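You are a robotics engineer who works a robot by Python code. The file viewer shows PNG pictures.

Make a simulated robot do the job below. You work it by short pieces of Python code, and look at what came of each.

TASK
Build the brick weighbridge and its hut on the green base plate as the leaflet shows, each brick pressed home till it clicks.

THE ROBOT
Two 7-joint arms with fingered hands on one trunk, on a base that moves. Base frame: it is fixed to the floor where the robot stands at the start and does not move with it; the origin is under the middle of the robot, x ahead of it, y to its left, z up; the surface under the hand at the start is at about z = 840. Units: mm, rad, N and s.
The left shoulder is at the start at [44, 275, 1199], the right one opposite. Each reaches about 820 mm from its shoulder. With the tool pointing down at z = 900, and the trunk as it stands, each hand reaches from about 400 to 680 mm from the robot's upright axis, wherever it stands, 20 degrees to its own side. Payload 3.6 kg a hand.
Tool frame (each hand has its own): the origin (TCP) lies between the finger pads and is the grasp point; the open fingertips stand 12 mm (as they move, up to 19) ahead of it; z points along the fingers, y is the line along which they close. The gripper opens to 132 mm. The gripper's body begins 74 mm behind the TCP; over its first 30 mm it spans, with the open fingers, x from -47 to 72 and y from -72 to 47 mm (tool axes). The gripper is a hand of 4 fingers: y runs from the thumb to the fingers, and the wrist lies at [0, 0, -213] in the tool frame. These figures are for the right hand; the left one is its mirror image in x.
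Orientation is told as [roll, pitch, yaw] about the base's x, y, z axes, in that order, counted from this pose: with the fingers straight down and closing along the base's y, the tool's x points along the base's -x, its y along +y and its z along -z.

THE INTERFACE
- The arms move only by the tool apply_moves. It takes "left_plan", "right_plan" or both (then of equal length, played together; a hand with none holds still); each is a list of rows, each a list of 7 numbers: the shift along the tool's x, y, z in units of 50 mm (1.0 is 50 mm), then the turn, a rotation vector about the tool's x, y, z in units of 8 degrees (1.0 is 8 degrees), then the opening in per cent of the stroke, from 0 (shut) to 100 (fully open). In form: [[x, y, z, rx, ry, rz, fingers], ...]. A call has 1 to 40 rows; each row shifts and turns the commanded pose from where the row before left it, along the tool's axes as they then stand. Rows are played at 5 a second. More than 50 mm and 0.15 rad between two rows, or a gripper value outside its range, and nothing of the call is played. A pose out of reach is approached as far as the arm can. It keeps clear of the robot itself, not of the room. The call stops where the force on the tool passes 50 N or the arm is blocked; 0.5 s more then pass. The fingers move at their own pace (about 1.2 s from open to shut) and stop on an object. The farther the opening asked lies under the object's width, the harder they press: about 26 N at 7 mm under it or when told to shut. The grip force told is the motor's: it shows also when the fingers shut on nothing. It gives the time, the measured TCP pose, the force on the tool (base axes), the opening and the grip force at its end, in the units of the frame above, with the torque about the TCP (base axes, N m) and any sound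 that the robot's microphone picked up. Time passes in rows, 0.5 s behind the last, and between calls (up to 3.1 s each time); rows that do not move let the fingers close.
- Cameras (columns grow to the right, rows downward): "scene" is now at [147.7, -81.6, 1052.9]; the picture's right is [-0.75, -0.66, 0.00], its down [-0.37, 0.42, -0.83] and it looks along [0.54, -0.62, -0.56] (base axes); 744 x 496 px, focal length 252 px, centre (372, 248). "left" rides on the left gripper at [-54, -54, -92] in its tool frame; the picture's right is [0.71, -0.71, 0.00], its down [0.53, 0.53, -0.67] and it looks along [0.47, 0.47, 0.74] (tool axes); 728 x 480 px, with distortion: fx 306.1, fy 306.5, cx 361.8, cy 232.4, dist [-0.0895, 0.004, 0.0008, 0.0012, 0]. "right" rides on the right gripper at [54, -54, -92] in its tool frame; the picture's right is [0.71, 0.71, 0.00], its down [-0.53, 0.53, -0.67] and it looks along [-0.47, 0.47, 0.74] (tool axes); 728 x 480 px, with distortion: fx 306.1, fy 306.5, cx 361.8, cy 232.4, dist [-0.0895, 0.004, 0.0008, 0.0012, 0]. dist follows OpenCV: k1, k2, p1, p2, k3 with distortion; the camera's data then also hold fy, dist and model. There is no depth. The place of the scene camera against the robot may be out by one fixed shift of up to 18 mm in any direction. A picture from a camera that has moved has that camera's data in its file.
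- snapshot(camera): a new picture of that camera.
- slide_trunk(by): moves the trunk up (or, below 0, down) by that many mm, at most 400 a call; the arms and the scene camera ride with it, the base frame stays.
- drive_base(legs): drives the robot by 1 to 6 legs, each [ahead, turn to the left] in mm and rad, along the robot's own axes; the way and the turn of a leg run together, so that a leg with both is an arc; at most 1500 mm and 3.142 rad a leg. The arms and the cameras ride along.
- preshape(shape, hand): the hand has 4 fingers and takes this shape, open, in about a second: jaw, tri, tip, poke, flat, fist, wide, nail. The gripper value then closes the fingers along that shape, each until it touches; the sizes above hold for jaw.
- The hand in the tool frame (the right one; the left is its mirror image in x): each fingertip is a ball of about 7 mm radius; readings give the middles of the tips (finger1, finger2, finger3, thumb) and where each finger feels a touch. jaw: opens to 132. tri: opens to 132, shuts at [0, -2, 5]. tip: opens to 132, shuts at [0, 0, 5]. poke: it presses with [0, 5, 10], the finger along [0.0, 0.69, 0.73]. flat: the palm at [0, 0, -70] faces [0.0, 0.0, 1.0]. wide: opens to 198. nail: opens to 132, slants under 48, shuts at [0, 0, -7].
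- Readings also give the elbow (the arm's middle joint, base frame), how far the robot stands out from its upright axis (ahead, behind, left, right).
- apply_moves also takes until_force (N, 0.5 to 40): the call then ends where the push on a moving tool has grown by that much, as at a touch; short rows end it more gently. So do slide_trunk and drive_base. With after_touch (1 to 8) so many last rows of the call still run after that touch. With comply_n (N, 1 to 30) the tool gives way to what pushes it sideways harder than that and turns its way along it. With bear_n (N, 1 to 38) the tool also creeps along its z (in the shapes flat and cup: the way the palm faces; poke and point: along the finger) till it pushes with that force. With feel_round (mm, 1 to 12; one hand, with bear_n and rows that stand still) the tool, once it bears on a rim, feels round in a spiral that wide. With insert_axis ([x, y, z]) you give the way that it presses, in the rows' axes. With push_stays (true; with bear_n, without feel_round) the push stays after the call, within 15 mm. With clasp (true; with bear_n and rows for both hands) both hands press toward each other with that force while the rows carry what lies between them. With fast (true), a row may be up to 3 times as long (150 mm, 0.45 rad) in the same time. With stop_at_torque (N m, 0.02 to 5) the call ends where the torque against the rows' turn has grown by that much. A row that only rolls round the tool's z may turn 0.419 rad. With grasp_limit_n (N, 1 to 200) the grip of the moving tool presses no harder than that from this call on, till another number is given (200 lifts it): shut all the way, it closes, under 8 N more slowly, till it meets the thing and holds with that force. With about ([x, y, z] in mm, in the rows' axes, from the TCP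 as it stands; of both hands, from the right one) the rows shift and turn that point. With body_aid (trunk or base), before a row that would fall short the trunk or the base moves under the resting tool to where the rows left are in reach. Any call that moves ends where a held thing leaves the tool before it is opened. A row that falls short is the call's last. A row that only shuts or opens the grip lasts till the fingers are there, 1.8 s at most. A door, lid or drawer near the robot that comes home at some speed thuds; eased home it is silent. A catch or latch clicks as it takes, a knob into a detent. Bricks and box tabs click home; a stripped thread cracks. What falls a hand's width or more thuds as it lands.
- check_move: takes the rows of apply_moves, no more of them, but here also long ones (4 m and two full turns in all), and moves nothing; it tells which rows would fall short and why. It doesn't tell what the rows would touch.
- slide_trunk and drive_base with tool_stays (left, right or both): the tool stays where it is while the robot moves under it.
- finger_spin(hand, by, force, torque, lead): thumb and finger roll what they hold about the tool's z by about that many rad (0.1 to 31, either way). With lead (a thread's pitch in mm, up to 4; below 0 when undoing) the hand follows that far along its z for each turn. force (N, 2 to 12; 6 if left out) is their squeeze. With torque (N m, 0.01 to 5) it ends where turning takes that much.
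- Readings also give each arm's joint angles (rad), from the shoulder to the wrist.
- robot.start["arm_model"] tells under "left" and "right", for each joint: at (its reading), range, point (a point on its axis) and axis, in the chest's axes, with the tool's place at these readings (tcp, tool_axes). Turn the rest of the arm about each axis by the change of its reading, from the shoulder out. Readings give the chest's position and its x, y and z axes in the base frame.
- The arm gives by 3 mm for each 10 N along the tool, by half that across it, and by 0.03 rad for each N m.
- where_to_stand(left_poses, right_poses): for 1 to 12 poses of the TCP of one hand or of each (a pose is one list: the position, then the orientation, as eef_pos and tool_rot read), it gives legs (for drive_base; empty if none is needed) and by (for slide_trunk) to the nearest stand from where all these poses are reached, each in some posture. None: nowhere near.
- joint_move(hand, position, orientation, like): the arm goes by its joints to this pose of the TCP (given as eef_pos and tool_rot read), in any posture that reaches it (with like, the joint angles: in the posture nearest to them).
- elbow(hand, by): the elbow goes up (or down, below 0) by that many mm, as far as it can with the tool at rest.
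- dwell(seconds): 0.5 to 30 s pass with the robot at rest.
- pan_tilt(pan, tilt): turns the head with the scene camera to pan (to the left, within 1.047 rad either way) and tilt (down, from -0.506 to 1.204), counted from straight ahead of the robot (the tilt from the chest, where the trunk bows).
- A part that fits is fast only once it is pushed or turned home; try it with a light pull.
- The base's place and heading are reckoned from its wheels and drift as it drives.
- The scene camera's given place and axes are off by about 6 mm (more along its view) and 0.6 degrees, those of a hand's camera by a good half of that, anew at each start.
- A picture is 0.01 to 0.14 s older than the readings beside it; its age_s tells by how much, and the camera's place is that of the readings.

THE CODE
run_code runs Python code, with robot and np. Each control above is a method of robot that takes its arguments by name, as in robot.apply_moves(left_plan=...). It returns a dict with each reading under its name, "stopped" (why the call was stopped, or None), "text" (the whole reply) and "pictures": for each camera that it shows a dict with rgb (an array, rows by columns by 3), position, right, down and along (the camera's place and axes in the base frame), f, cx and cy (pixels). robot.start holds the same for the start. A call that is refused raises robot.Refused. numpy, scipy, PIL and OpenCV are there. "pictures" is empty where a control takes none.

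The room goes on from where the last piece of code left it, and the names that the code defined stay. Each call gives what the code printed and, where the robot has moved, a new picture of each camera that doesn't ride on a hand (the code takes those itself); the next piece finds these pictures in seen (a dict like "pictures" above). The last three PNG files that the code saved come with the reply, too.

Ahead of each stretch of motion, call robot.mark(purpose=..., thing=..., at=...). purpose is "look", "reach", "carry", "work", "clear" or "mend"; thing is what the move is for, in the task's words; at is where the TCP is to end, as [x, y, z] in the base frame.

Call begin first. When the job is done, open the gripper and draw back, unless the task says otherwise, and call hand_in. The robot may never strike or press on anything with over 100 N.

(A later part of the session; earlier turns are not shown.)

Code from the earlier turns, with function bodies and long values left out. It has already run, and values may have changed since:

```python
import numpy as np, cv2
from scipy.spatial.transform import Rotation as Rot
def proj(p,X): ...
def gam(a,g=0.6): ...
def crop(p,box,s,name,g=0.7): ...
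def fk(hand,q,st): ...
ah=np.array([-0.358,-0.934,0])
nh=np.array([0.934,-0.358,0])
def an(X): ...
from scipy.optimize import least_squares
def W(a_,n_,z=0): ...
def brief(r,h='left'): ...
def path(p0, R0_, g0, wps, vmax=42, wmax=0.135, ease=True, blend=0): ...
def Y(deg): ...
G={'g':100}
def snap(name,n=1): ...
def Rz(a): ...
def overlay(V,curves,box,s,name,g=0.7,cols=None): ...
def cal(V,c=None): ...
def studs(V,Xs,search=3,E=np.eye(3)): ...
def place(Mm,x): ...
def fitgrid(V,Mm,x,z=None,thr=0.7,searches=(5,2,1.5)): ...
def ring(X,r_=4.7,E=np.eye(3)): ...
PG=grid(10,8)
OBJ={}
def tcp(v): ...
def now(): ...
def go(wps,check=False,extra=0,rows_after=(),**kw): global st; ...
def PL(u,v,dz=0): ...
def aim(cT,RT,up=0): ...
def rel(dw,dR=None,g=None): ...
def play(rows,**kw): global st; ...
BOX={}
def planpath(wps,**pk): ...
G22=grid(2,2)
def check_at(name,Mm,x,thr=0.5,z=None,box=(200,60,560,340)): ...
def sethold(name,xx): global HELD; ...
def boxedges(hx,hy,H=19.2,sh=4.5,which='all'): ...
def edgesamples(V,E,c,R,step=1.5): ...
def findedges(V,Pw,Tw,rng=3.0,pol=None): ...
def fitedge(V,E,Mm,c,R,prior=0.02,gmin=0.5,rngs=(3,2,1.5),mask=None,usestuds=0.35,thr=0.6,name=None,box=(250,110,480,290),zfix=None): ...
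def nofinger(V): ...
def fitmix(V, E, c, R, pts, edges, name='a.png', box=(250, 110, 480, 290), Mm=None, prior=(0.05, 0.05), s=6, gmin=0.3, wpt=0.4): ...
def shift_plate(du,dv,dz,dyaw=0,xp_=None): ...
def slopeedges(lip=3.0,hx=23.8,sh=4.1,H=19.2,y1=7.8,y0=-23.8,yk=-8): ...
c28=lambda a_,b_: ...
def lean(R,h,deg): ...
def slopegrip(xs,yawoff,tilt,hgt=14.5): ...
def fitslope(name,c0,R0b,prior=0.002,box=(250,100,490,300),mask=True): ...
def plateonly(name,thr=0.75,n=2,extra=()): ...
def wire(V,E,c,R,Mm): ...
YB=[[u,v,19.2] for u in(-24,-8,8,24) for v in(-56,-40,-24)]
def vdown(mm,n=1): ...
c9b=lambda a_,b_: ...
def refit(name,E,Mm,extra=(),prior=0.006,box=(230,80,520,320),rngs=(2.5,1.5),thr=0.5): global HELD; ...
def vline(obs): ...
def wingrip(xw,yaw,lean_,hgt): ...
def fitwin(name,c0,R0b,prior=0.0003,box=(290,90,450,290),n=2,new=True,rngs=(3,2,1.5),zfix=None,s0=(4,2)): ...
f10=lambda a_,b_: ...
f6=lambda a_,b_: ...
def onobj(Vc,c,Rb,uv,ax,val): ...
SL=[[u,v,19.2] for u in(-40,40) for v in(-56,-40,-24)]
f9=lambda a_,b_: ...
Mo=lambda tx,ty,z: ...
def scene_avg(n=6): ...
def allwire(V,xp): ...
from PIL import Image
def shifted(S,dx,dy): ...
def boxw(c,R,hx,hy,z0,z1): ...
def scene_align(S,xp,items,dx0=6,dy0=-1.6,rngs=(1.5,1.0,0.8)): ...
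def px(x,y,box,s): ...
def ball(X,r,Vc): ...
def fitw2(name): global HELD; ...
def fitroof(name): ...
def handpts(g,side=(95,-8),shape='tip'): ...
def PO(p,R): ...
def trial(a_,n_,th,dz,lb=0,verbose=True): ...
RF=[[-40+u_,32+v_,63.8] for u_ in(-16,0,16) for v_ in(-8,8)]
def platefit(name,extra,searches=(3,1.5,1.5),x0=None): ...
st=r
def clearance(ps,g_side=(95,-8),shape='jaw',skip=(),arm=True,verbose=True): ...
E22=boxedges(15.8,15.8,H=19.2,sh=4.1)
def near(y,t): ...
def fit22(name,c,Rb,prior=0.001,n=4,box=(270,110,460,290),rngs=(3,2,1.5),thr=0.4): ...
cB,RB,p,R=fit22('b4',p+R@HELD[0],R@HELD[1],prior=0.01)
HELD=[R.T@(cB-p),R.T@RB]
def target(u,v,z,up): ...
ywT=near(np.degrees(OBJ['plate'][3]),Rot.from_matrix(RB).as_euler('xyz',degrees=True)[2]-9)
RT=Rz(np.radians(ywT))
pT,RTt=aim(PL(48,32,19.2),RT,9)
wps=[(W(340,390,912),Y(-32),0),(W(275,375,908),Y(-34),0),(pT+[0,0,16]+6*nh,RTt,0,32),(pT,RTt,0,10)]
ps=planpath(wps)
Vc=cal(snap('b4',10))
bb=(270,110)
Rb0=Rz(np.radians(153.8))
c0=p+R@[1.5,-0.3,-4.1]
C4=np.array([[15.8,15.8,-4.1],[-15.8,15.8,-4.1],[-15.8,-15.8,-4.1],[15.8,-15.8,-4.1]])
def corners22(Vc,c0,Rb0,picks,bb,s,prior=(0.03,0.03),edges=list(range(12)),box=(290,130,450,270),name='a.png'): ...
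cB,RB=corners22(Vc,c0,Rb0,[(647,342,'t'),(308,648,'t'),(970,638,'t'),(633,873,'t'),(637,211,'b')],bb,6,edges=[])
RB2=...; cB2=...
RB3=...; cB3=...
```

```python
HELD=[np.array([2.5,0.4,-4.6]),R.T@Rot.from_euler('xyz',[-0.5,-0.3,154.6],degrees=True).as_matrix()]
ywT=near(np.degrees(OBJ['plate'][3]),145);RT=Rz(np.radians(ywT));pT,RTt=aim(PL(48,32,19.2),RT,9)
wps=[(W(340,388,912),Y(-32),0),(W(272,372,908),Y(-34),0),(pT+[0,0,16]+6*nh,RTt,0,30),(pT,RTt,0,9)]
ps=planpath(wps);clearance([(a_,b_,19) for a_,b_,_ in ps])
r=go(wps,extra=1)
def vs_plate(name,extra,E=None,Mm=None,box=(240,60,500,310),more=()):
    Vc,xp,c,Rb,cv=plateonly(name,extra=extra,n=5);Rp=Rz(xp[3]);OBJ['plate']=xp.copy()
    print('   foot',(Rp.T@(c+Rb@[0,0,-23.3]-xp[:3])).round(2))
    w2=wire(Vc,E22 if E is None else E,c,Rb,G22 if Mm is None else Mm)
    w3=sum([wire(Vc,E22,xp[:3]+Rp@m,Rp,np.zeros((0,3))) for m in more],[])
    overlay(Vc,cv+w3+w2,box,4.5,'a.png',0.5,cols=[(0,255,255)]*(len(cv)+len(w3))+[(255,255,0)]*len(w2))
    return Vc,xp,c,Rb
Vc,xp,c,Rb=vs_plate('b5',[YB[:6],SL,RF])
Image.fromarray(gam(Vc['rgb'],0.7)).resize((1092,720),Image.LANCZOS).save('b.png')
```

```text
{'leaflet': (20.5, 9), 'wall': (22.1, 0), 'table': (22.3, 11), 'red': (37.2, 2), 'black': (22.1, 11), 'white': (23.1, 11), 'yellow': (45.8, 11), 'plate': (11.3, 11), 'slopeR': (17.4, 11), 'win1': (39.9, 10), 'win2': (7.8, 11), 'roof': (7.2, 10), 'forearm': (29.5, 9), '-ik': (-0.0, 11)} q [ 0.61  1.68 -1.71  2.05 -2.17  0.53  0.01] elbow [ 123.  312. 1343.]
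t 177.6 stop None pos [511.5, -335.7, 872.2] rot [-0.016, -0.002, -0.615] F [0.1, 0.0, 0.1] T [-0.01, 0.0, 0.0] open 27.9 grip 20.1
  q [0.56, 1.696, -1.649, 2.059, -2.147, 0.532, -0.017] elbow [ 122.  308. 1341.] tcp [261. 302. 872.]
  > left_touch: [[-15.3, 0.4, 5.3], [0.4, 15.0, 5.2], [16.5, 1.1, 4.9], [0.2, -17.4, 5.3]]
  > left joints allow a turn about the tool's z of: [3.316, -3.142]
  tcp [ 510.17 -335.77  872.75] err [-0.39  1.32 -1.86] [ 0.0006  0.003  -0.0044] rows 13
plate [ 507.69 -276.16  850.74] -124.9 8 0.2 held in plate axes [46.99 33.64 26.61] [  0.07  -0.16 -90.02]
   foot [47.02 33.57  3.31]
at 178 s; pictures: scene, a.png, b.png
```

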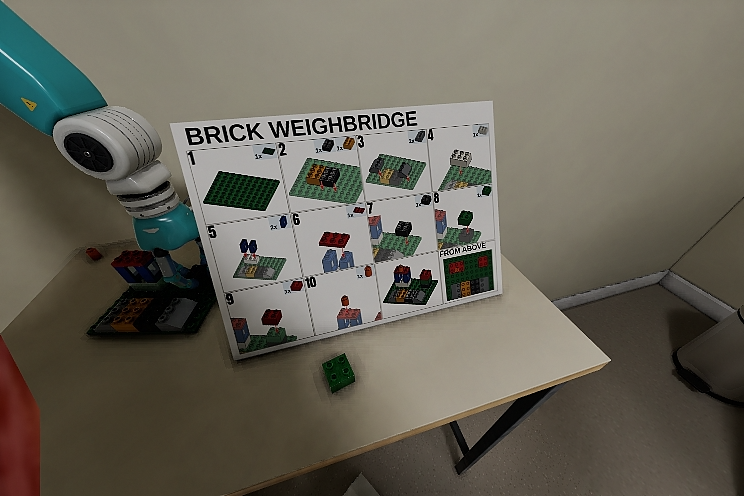

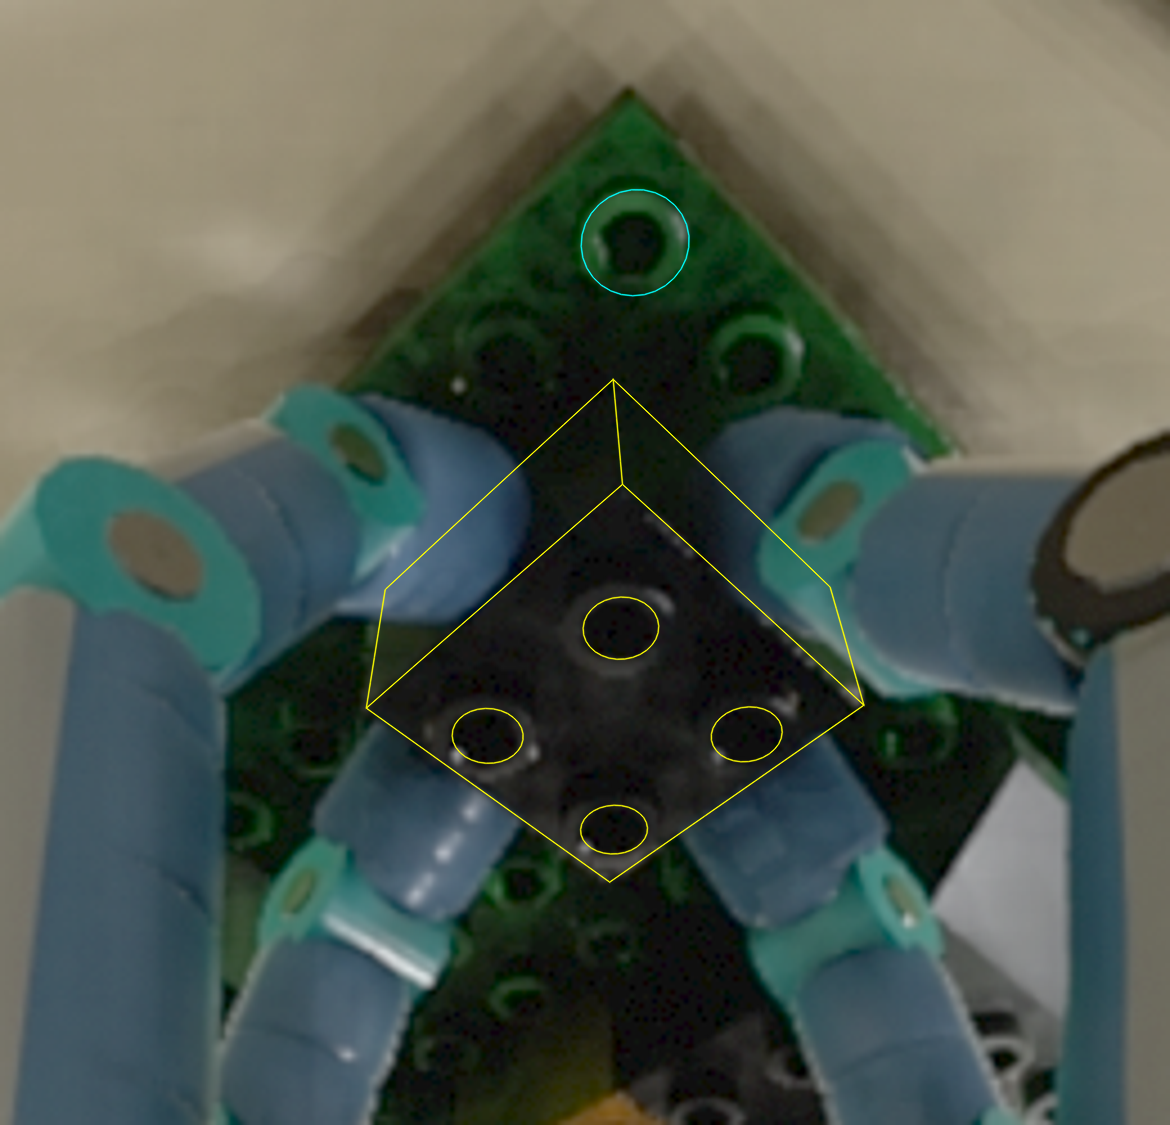

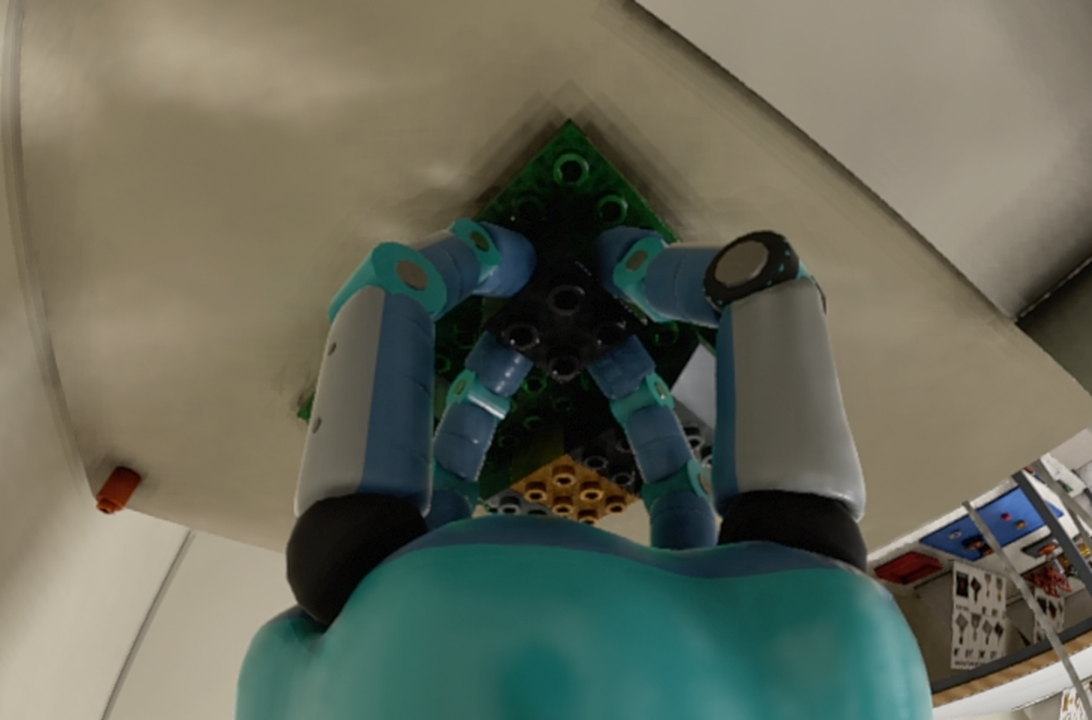

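```python
def vs_plate(name,extra,E=None,Mm=None,box=(240,60,500,360),more=(),thr=0.55,n=10,H=23.3):
    V=snap(name,n);Vc=cal(V);p,R=tcp(V);c=p+R@HELD[0];Rb=R@HELD[1]
    M=np.vstack([PG]+[np.array(x_,float) for x_ in extra])
    X=place(M,OBJ['plate']);q=proj(Vc,X);inside=(q[:,0]>12)&(q[:,0]<716)&(q[:,1]>12)&(q[:,1]<340)
    a_=Vc['rgb'].astype(float);fm=cv2.dilate((((a_[...,2]>1.12*a_[...,0])&(a_[...,2]>25))).astype(np.uint8),np.ones((13,13)))
    qi=np.clip(q.round().astype(int),0,[727,479]);free=fm[qi[:,1],qi[:,0]]==0
    hull=cv2.convexHull(proj(Vc,np.vstack([C4,C4-[0,0,19.2]])@Rb.T+c).astype(np.float32))
    free&=np.array([cv2.pointPolygonTest(hull,(float(u),float(v)),True)<-6 for u,v in q])
    M=M[inside&free]
    xp,uv,ok,e=fitgrid(Vc,M,OBJ['plate'],thr=thr,searches=(3,1.5,1.5));Rp=Rz(xp[3]);OBJ['plate']=xp.copy()
    eu=Rot.from_matrix(Rp.T@Rb).as_euler('xyz',degrees=True)
    print('plate',xp[:3].round(2),np.degrees(xp[3]).round(2),ok.sum(),e[ok].mean().round(2),'held',(Rp.T@(c-xp[:3])).round(2),eu.round(2),'foot',(Rp.T@(c+Rb@[0,0,-H]-xp[:3])).round(2))
    cv=[ring(X_,3.1) for X_ in place(M[ok],xp)]
    w2=wire(Vc,E22 if E is None else E,c,Rb,G22 if Mm is None else Mm)
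    w3=sum([wire(Vc,E22,xp[:3]+Rp@m,Rp,np.zeros((0,3))) for m in more],[])
    overlay(Vc,cv+w3+w2,box,4,'a.png',0.42,cols=[(0,255,255)]*(len(cv)+len(w3))+[(255,255,0)]*len(w2))
    return Vc,xp,c,Rb
Vc,xp,c,Rb=vs_plate('b5',[YB,SL])
```

```text
plate [ 507.62 -276.11  850.66] -124.79 14 0.36 held [47.05 33.65 26.69] [  0.07  -0.16 -90.13] foot [47.08 33.58  3.39]
at 178 s; pictures: a.png
```

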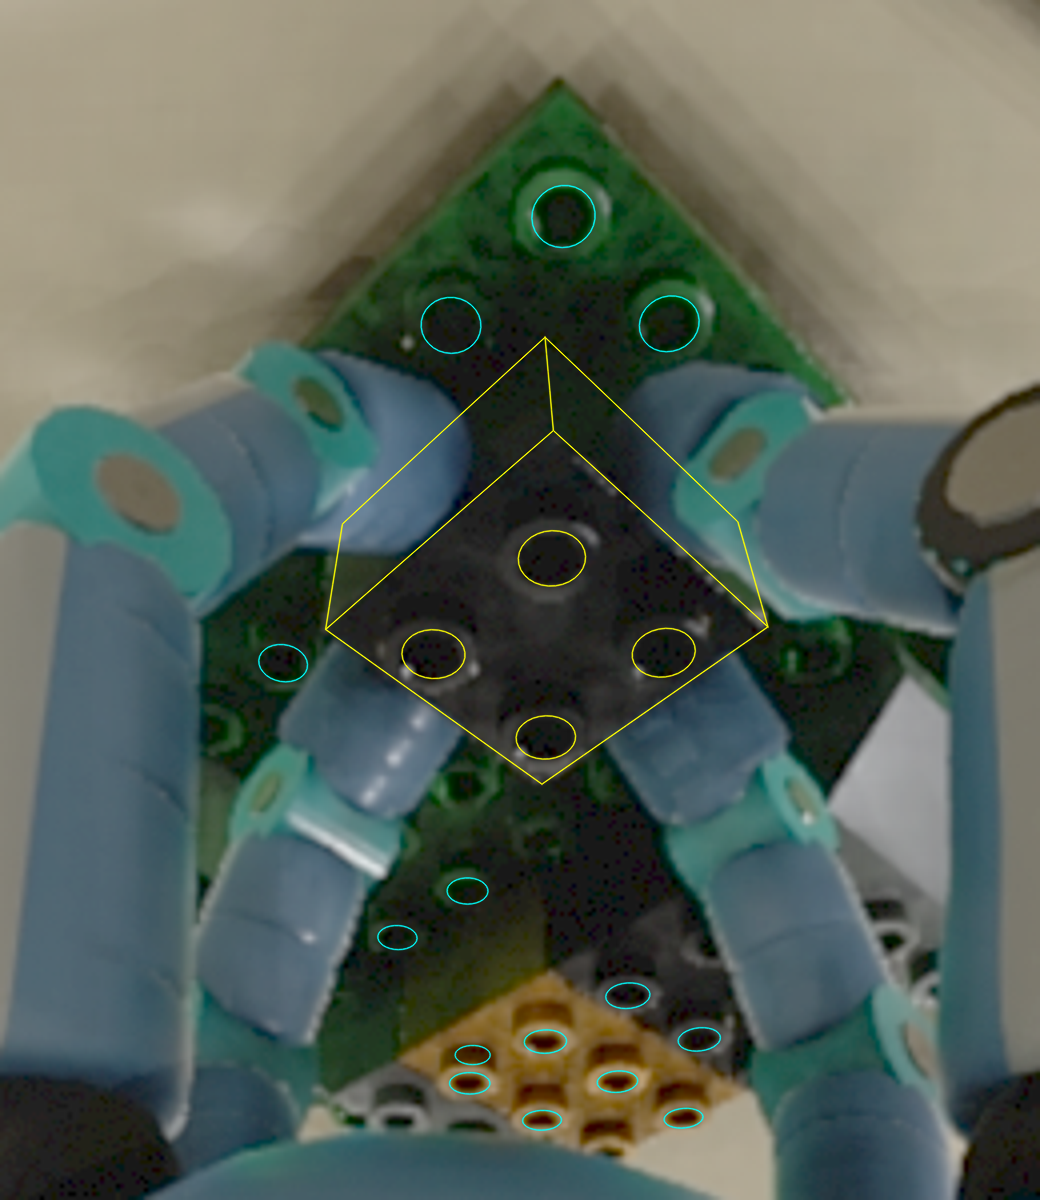

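```python
robot.mark(purpose='work',thing='black 2x2 brick',at=[float(x) for x in pT+[0,0,-9]])
play([shift_plate(0.95,-1.6,-1.8,0.1),[0,0,0,0,0,0,0]])
Vc,xp,c,Rb=vs_plate('b6',[YB,SL])
```

```text
t 178.1 stop None pos [509.9, -336.9, 871.1] rot [-0.014, -0.002, -0.616] F [0.8, 0.4, -0.5] T [-0.02, -0.02, 0.01] open 27.9 grip 20.1
  q [0.557, 1.691, -1.648, 2.059, -2.155, 0.536, -0.009] elbow [ 121.  310. 1339.] tcp [262. 301. 871.]
  > left_touch: [[-14.7, 0.1, 5.2], [-0.2, 14.6, 4.3], [17.5, -0.2, 4.7], [0.2, -17.1, 4.7]]
  > left joints allow a turn about the tool's z of: [3.316, -3.142]
plate [ 508.29 -276.04  849.3 ] -124.81 10 0.32 held [48.57 32.71 24.89] [ -0.06  -0.08 -90.33] foot [48.55 32.68  1.59]
at 178 s; pictures: scene, a.png
```

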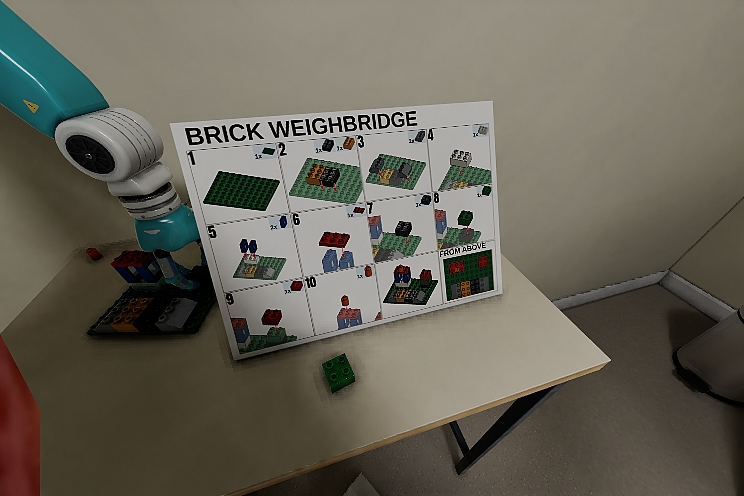

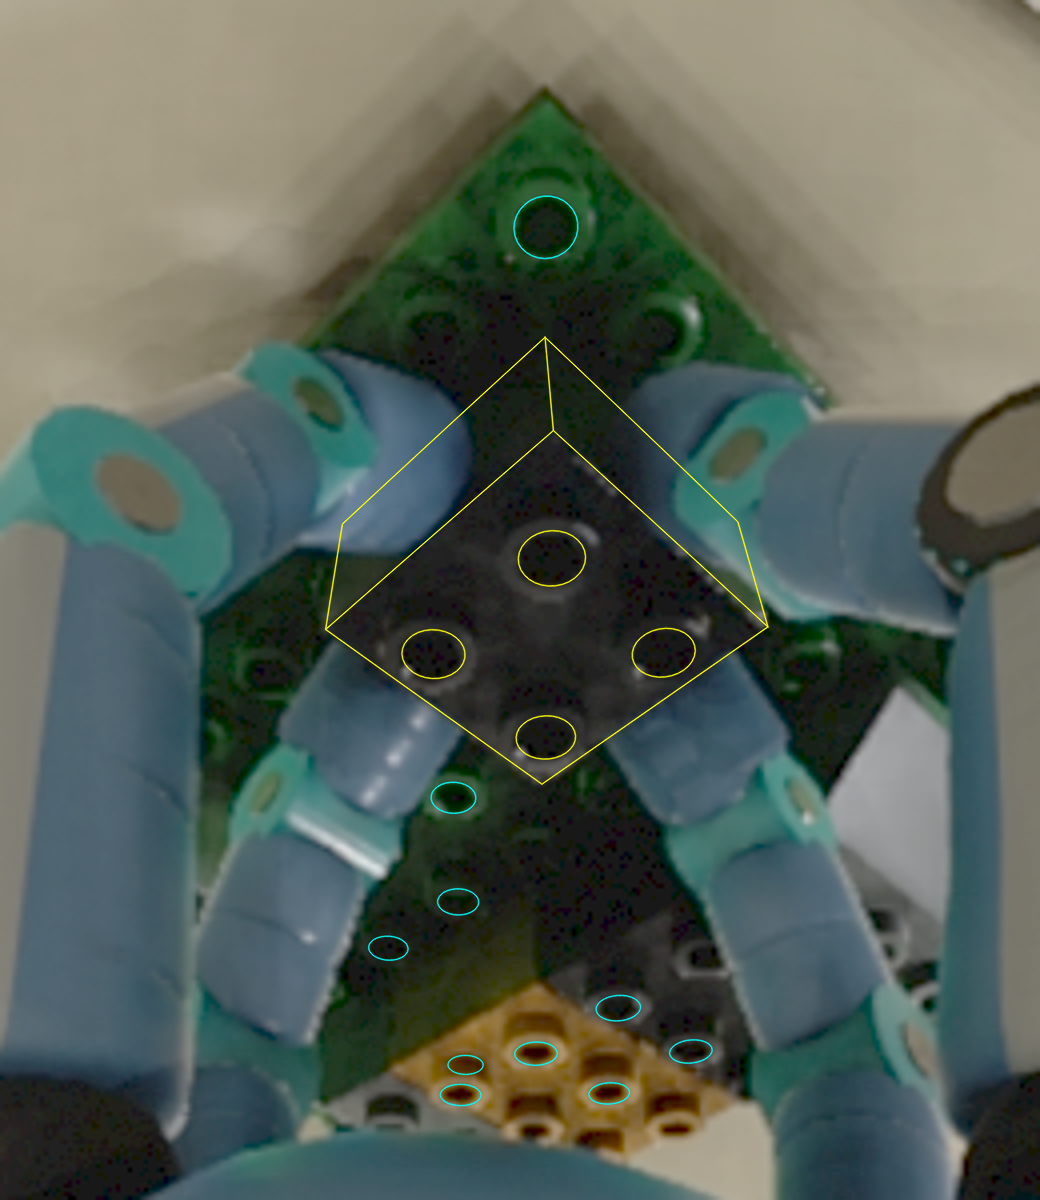

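```python
r=play([shift_plate(-0.5,-0.6,-0.6,0.3)]+vdown(1.4,12),until_force=18)
print(st['left_fingertips'])
Vc,xp,c,Rb=vs_plate('b7',[YB,SL],more=[[48,32,19.2]])
```

```text
t 181.1 stop stopped in row 12 (left hand): the force on the tool changed by as much as was asked; the commanded pose now lies on the row's line, as far along as the tool got pos [511.4, -337.0, 864.3] rot [-0.013, -0.002, -0.606] F [1.2, 0.9, 7.1] T [0.03, -0.03, 0.01] open 28.5 grip 20.0
  q [0.597, 1.672, -1.703, 2.042, -2.178, 0.52, 0.026] elbow [ 124.  313. 1335.] tcp [262. 302. 864.]
  > left_touch: [[-14.7, -0.6, 4.9], [-0.4, 14.6, 5.1], [17.3, -0.4, 5.3], [0.0, -16.9, 3.3]]
  > left joints allow a turn about the tool's z of: [3.491, -3.142]
  > heard: click
  > stopped in row 12 (left hand): the force on the tool changed by as much as was asked; the commanded pose now lies on the row's line, as far along as the tool got
[[-17.8, 0.1, 5.1], [0.5, 18.0, 5.9], [20.0, 0.2, 5.3], [0.4, -20.0, 4.8]]
plate [ 510.47 -278.32  850.56] -124.47 11 0.43 held [47.79 31.38 17.64] [ -0.03  -0.02 -89.94] foot [47.78 31.38 -5.66]
at 181 s; pictures: scene, a.png
```

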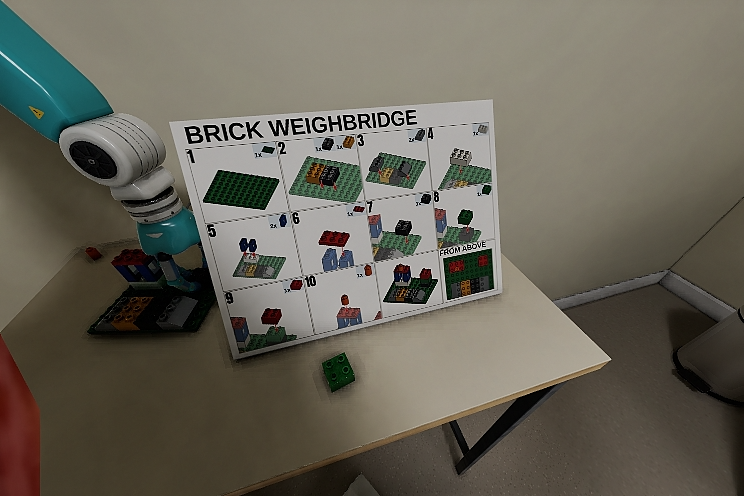

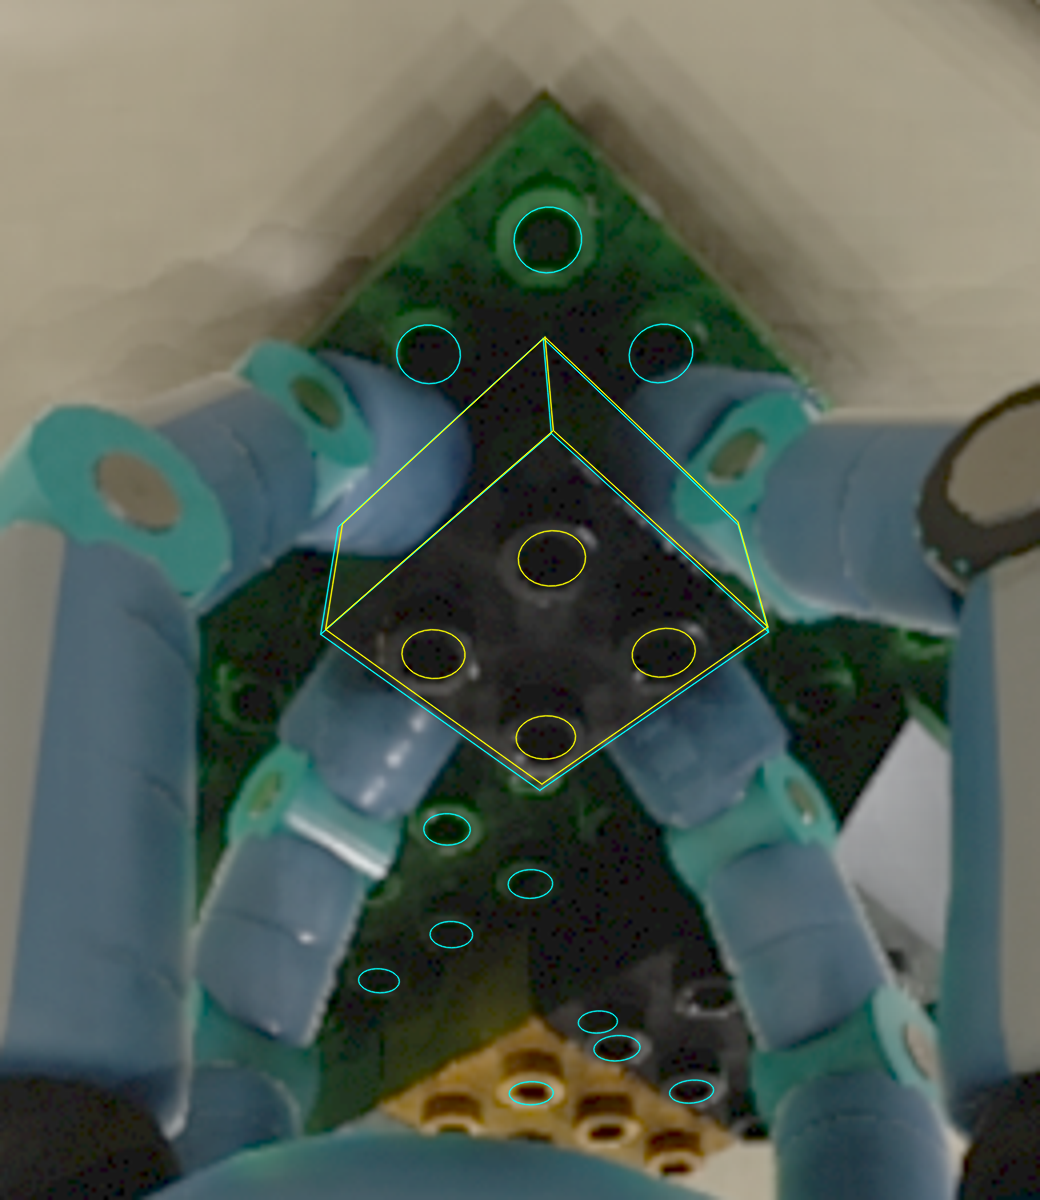

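```python
OBJ['plate']=np.array([509.0,-277.0,850.5,np.radians(-124.7)])
def setboxes():
    yw=OBJ['plate'][3]
    for k,(u_,v_,hx,hy,zt) in {'roof':(-40,32,24,16,914.5),'plate':(0,0,80,64,851),'bridge':(0,-40,48,24,870)}.items():BOX[k]=(PL(u_,v_),yw,hx,hy,zt)
for k in('black','white','yellow','slopeR','slopeL','win1','win2'):BOX.pop(k,None)
setboxes();BOX['tower']=(PL(48,32),OBJ['plate'][3],16,16,870)
print('shoulder',an(fk('left',st['left_joint angles'],st)[2][1]))
p,R=now();G0=G['g'];G['g']=30
xg=OBJ['green']
for yg,l1,z1,n1 in [(-8.7,0,890,85),(-8.7,15,890,75),(-98.7,10,890,85),(-98.7,20,890,75),(-98.7,20,900,70)]:
    yy=lambda s_:Y(-35+(yg+35)*s_)
    wps=[(p+[0,0,28],R,30,14),(W(245,255,905),yy(0.1),32),(W(240,165,897),lean(yy(0.4),-nh,l1/2),34),(W(290,n1,z1),lean(yy(0.7),-nh,l1),36),(W(385,n1-8,z1+4),lean(yy(0.9),-nh,l1*0.8),40),(np.r_[xg[:2],900],yy(1),42)]
    print(yg,l1,z1,n1);clearance(planpath(wps)[2:]);go(wps+[(np.r_[xg[:2],860],yy(1),42)],check=True)
G['g']=G0
```

```text
shoulder [ 256.   28. 1319.]
-8.7 0 890 85
{'leaflet': (10.7, 3), 'table': (38.6, 5), 'green': (21.6, 8), 'plate': (33.7, 0), 'roof': (9.5, 0), 'bridge': (15.5, 0), 'tower': (15.0, 0), 'forearm': (14.2, 10), 'upperarm': (12.2, 10), '-ik': (-67.6, 5)} q [ 0.64  0.9  -1.34  2.3  -2.35  1.49  1.15] elbow [ 281.  295. 1157.]
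14 rows: left hand would fall short: row 8 (row 8: joint 4, 5 at its end (1 is at the shoulder); short by 31.0 mm and 0.052 rad; another posture of the arm reaches the last pose; with body_aid the robot looks for a place from which the rows are in reach)
left fingertips at the last pose, as now bent (base frame): [[245.0, -449.0, 852.0], [230.0, -429.0, 852.0], [207.0, -443.0, 852.0], [224.0, -466.0, 853.0]]
-8.7 15 890 75
{'leaflet': (0.2, 4), 'table': (30.4, 6), 'green': (20.3, 9), 'plate': (31.6, 3), 'roof': (9.1, 0), 'bridge': (13.2, 3), 'tower': (13.4, 0), 'forearm': (24.9, 11), 'upperarm': (22.5, 11), '-ik': (-7.8, 6)} q [ 0.75  0.91 -1.47  2.3  -2.33  1.41  1.22] elbow [ 300.  305. 1179.]
15 rows: every row is in reach
left fingertips at the last pose, as now bent (base frame): [[245.0, -449.0, 852.0], [230.0, -429.0, 852.0], [207.0, -443.0, 852.0], [224.0, -466.0, 853.0]]
-98.7 10 890 85
{'leaflet': (-4.2, 2), 'table': (33.9, 6), 'green': (20.1, 9), 'plate': (33.2, 0), 'roof': (9.4, 0), 'bridge': (15.5, 0), 'tower': (14.5, 0), 'forearm': (32.3, 0), '-ik': (-25.7, 6)} q [ 0.95  0.91 -1.68  2.3  -2.31  1.27 -0.22] elbow [ 335.  314. 1216.]
15 rows: every row is in reach
left fingertips at the last pose, as now bent (base frame): [[224.0, -464.0, 852.0], [245.0, -449.0, 852.0], [230.0, -427.0, 852.0], [207.0, -443.0, 853.0]]
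-98.7 20 890 75
{'leaflet': (-5.3, 3), 'table': (29.7, 7), 'green': (18.7, 10), 'plate': (32.7, 0), 'roof': (9.2, 0), 'bridge': (15.5, 3), 'tower': (13.9, 0), 'forearm': (31.7, 0), '-ik': (-0.0, 12)} q [ 0.94  0.91 -1.68  2.3  -2.31  1.28 -0.22] elbow [ 333.  314. 1214.]
16 rows: every row is in reach
left fingertips at the last pose, as now bent (base frame): [[224.0, -464.0, 852.0], [245.0, -449.0, 852.0], [230.0, -427.0, 852.0], [207.0, -444.0, 853.0]]
-98.7 20 900 70
{'leaflet': (-5.3, 3), 'table': (39.7, 7), 'green': (24.3, 11), 'plate': (32.7, 0), 'roof': (9.2, 0), 'bridge': (15.5, 3), 'tower': (13.9, 0), 'forearm': (31.7, 0), '-ik': (-2.7, 7)} q [ 0.94  0.91 -1.67  2.3  -2.31  1.28 -0.22] elbow [ 333.  314. 1214.]
16 rows: every row is in reach
left fingertips at the last pose, as now bent (base frame): [[224.0, -464.0, 852.0], [245.0, -449.0, 852.0], [230.0, -427.0, 852.0], [207.0, -443.0, 853.0]]
at 181 s; pictures: scene
```

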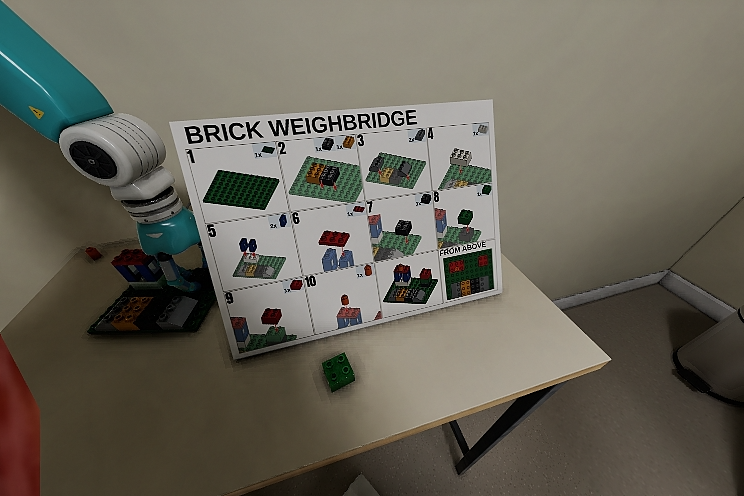

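```python
st_real=st;st=dict(st_real);st['chest position']=list(np.array(st_real['chest position'])+[0,0,70])
p,R=now();p70=p+[0,0,70]
def mk(x,yg):
    y1,y2,y3,l2,l3,l4,a1,a2,a3,n3,n4=x
    return [(W(a1,245,925),Y(y1),32),(W(a2,150,900),lean(Y(y2),-nh,l2),34),(W(a3,n3,892),lean(Y(y3),-nh,l3),36),(W(385,n4,895),lean(Y((y3+yg)/2),-nh,l4),40),(np.r_[xg[:2],902],Y(yg),42)]
def score(x,yg,verbose=False):
    ps=path(p70,R,30,mk(x,yg)+[(np.r_[xg[:2],860],Y(yg),42)]);b=clearance(ps,verbose=verbose,skip=('green','tower'))
    if verbose:print('  rows',len(ps))
    return min(b['leaflet'][0]-(0 if b['leaflet'][1]>0 else -15),b['forearm'][0],b['upperarm'][0],b['roof'][0]+10,b['bridge'][0]+10)+3*b['-ik'][0]
for yg,x in [(-8.7,(-25,-10,-5,0,5,5,235,230,285,70,62)),(-8.7,(-25,-10,-5,5,10,8,235,225,280,62,58)),(-8.7,(-20,0,5,5,12,8,232,222,275,58,58)),(-98.7,(-40,-70,-98,0,5,5,225,215,275,70,62)),(-98.7,(-40,-75,-105,4,12,8,225,210,270,65,62)),(81.3,(-15,25,60,0,8,5,235,235,290,70,62))]:
    print(yg,x);print(score(x,yg,True))
st=st_real
```

```text
-8.7 (-25, -10, -5, 0, 5, 5, 235, 230, 285, 70, 62)
{'leaflet': (18.6, 12), 'table': (8.0, 12), 'plate': (42.8, 3), 'roof': (25.8, 0), 'bridge': (24.4, 3), 'forearm': (45.1, 0), 'upperarm': (46.8, 12), '-ik': (-2.2, 4)} q [ 0.4   0.75 -1.29  1.96 -2.56  1.33  0.93] elbow [ 250.  247. 1164.]
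  rows 13
12.0
-8.7 (-25, -10, -5, 5, 10, 8, 235, 225, 280, 62, 58)
{'leaflet': (18.6, 12), 'table': (8.0, 12), 'plate': (41.1, 3), 'roof': (25.5, 0), 'bridge': (23.4, 3), 'forearm': (42.0, 12), 'upperarm': (39.0, 12), '-ik': (-0.0, 12)} q [ 0.55  0.78 -1.47  1.96 -2.51  1.25  1.06] elbow [ 280.  267. 1187.]
  rows 13
18.6
-8.7 (-20, 0, 5, 5, 12, 8, 232, 222, 275, 58, 58)
{'leaflet': (18.6, 13), 'table': (8.0, 13), 'plate': (44.2, 4), 'roof': (26.1, 0), 'bridge': (26.8, 3), 'forearm': (42.3, 13), 'upperarm': (39.3, 13), '-ik': (-0.0, 13)} q [ 0.57  0.78 -1.49  1.96 -2.51  1.23  1.08] elbow [ 284.  269. 1190.]
  rows 14
18.6
-98.7 (-40, -70, -98, 0, 5, 5, 225, 215, 275, 70, 62)
{'leaflet': (14.1, 2), 'table': (8.0, 15), 'plate': (44.2, 4), 'roof': (22.9, 0), 'bridge': (25.5, 4), 'forearm': (48.2, 0), '-ik': (-2.9, 5)} q [ 0.35  0.73 -1.23  1.95 -2.58  1.36 -0.68] elbow [ 242.  239. 1157.]
  rows 16
5.4
-98.7 (-40, -75, -105, 4, 12, 8, 225, 210, 270, 65, 62)
{'leaflet': (15.6, 2), 'table': (8.0, 16), 'plate': (44.4, 5), 'roof': (22.9, 0), 'bridge': (26.4, 4), 'forearm': (42.6, 16), 'upperarm': (39.6, 16), '-ik': (-0.3, 6)} q [ 0.58  0.78 -1.51  1.96 -2.5   1.23 -0.48] elbow [ 286.  270. 1192.]
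  rows 17
14.7
81.3 (-15, 25, 60, 0, 8, 5, 235, 235, 290, 70, 62)
{'leaflet': (18.6, 18), 'table': (8.0, 18), 'plate': (44.1, 6), 'roof': (27.7, 0), 'bridge': (26.3, 6), 'forearm': (42.9, 0), '-ik': (-0.4, 7)} q [ 0.26  0.7  -1.13  1.95 -2.62  1.41  2.37] elbow [ 226.  222. 1143.]
  rows 19
17.400000000000002
at 181 s; pictures: none, as the robot has not moved
```

```python
p,R=now()
robot.mark(purpose='clear',thing='black 2x2 brick',at=[float(x) for x in p+[0,0,70]])
play([rel([0,0,1.8],g=0),[0,0,0,0,0,0,30]]);print(st['left_fingertips'])
r=robot.slide_trunk(by=68);st=r;brief(r)
TW=lambda z:[[48+u_,32+v_,z] for u_ in(-8,8) for v_ in(-8,8)]
Vc,xp,Mk=platefit('g0',[YB[:6],SL,RF]);Rp=Rz(xp[3]);OBJ['plate']=xp.copy();setboxes()
Vc=cal(snap('g0',10))
cB,RB=fitedge(Vc,E22,G22,xp[:3]+Rp@[48,32,19.2],Rp,prior=0.01,thr=0.4,gmin=0.2,rngs=(1.5,1.2),mask=nofinger(Vc),name='a.png',box=(290,60,450,200))
print('black',(Rp.T@(cB-xp[:3])).round(2),Rot.from_matrix(Rp.T@RB).as_euler('xyz',degrees=True).round(2))
wps=mk((-20,0,5,5,12,8,232,222,275,58,58),-8.7)
clearance(planpath(wps));go(wps+[(np.r_[xg[:2],860],Y(-8.7),42)],check=True)
```

```text
t 182.7 stop None pos [507.2, -336.3, 862.9] rot [-0.013, -0.001, -0.608] F [-0.1, -0.4, 0.6] T [0.0, -0.01, 0.02] open 39.3 grip 0.1
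  q [0.595, 1.672, -1.703, 2.046, -2.182, 0.52, 0.028] elbow [ 124.  313. 1335.] tcp [263. 298. 863.]
  > left_touch: [[-22.5, 2.0, 11.5], [0.6, 22.5, 12.0], -, -]
  > left joints allow a turn about the tool's z of: [3.491, -3.142]
[[-23.9, 0.1, 5.3], [-0.7, 23.1, 3.8], [26.9, 0.4, 5.2], [-1.1, -24.3, 3.4]]
t 184.1 stop None pos [509.7, -335.3, 930.2] rot [-0.013, -0.001, -0.608] F [0.5, 0.3, 0.1] T [-0.02, 0.01, 0.03] open 40.0 grip 0.1
  q [0.099, 1.648, -1.117, 2.033, -2.105, 0.637, -0.117] elbow [  89.  296. 1384.] tcp [261. 300. 930.]
plate [ 509.88 -277.27  849.41] -124.48 24 0.32
  edges {0: (3, -0.16), 1: (1, 0.93), 3: (9, 0.25), 5: (4, 0.17), 6: (11, -0.21), 9: (13, 0.45), 11: (4, -0.21)}
black [48.52 32.9  21.71] [ 1.13 -2.41 -0.24]
{'leaflet': (35.3, 0), 'table': (34.7, 7), 'green': (21.9, 10), 'plate': (44.7, 4), 'roof': (24.3, 0), 'bridge': (27.3, 3), 'tower': (44.2, 1), 'forearm': (44.2, 0), '-ik': (-0.0, 12)} q [ 0.3   0.75 -1.11  2.1  -2.56  1.52  0.86] elbow [ 229.  238. 1153.]
14 rows: every row is in reach
left fingertips at the last pose, as now bent (base frame): [[254.0, -453.0, 855.0], [232.0, -423.0, 854.0], [202.0, -445.0, 855.0], [224.0, -475.0, 855.0]]
at 184 s; pictures: scene, a.png
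```

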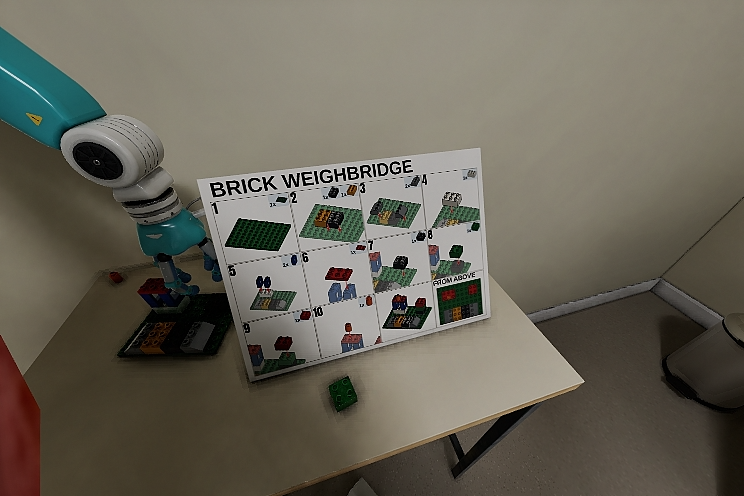

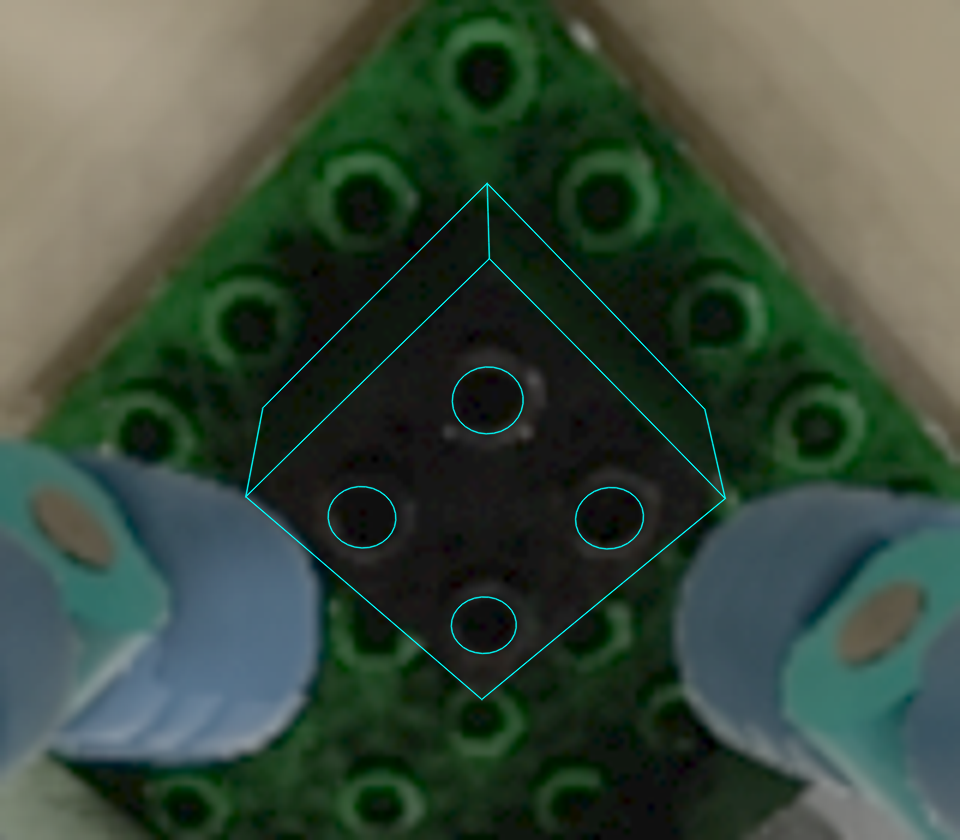

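```python
def zcheck(Vc,xp,pts,z0,thr=0.4,search=2.0):
    Rp=Rz(xp[3]);P0=np.array(pts,float);X=lambda dz:(P0+[0,0,dz])@Rp.T+xp[:3]
    uv,sc=studs(Vc,X(0),search);ok=sc>thr
    s_=least_squares(lambda y:(proj(Vc,X(y[0]))[ok]-uv[ok]).ravel(),[0.0])
    print('height',round(z0+s_.x[0],2),'of',z0,'n',ok.sum(),'res',np.abs(s_.fun).max().round(2),sc.round(2))
zcheck(Vc,xp,TW(19.2),19.2)
zcheck(Vc,xp,RF,63.8);zcheck(Vc,xp,YB[:6],19.2)
overlay(Vc,wire(Vc,E22,xp[:3]+Rp@[48,32,19.2],Rp,G22),(310,70,430,190),9,'a.png',0.35)
```

```text
height 19.33 of 19.2 n 4 res 0.45 [0.88 0.79 0.84 0.78]
height 64.44 of 63.8 n 1 res 2.75 [0.   0.   0.   0.   0.   0.58]
height 19.26 of 19.2 n 6 res 0.42 [0.9  0.84 0.85 0.9  0.86 0.91]
at 184 s; pictures: a.png
```

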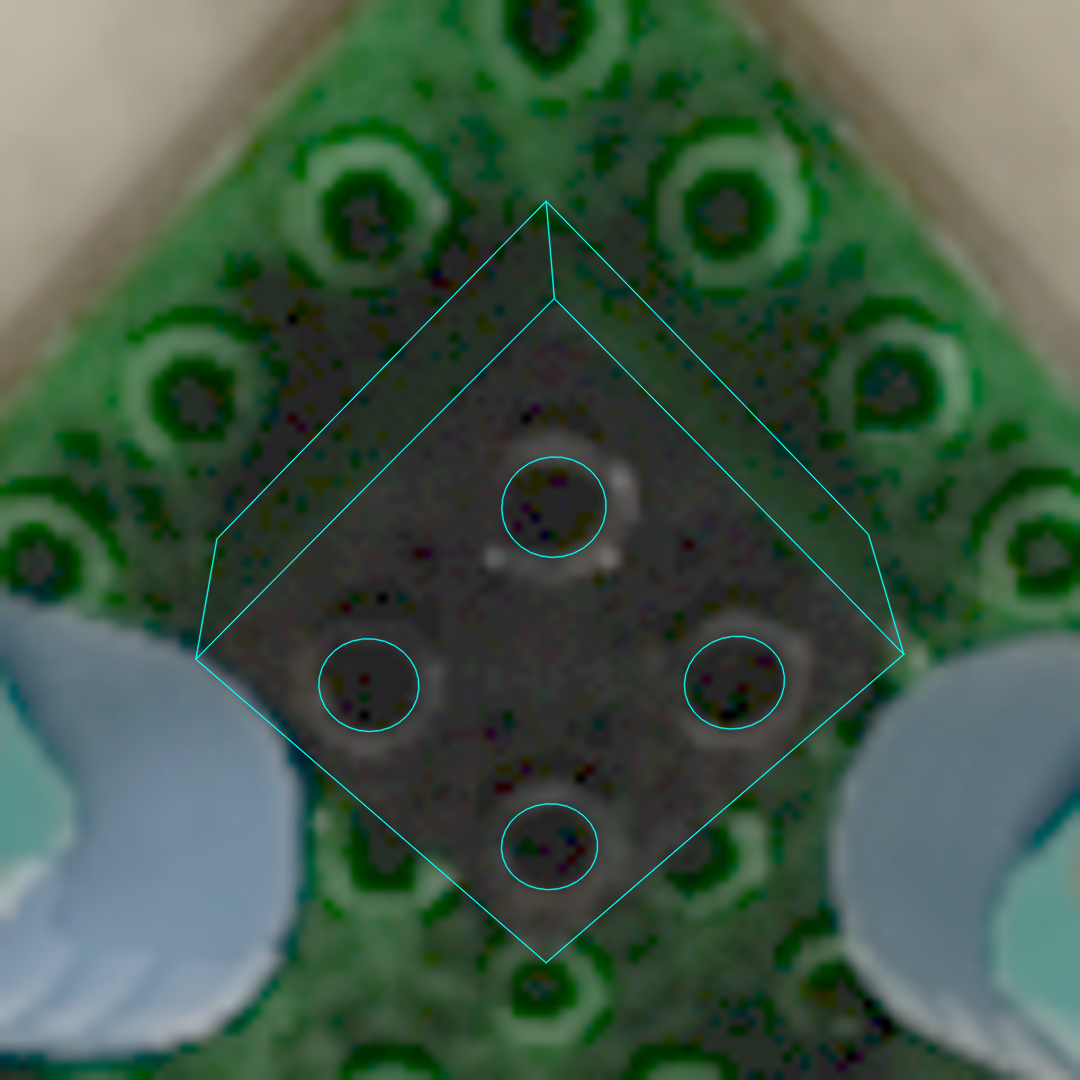

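```python
robot.mark(purpose='reach',thing='green 2x2 brick',at=[float(xg[0]),float(xg[1]),860.0])
r=go(wps,extra=1)
V=snap('g1',3);Vc=cal(V)
xg1,uv,ok,e=fitgrid(Vc,G22,xg,thr=0.55,searches=(8,2,1.5));print('green',xg1,np.degrees(xg1[3]),an(xg1[:3]),ok,e.round(2))
overlay(Vc,wire(Vc,E22,xg1[:3],Rz(xg1[3]),G22),(0,0,728,480),2,'a.png',0.7)
```

```text
t 187.2 stop None pos [228.6, -449.1, 902.4] rot [0.003, 0.001, -0.154] F [0.1, 0.2, 0.1] T [0.02, -0.02, -0.02] open 53.3 grip 0.0
  q [0.291, 0.744, -1.093, 2.11, -2.562, 1.536, 0.85] elbow [ 228.  236. 1152.] tcp [468.  78. 902.]
  > left joints allow a turn about the tool's z of: [5.236, -2.618]
  tcp [ 228.1  -450.31  903.05] err [-0.6  -1.33  1.05] [ 0.002  -0.0001 -0.0024] rows 14
green [ 230.11761734 -447.45866723  862.89385141   -1.72185219] -98.65486369698978 [466.  79. 863.] [ True  True  True  True] [0.25 0.11 0.19 0.09]
at 187 s; pictures: scene, a.png
```

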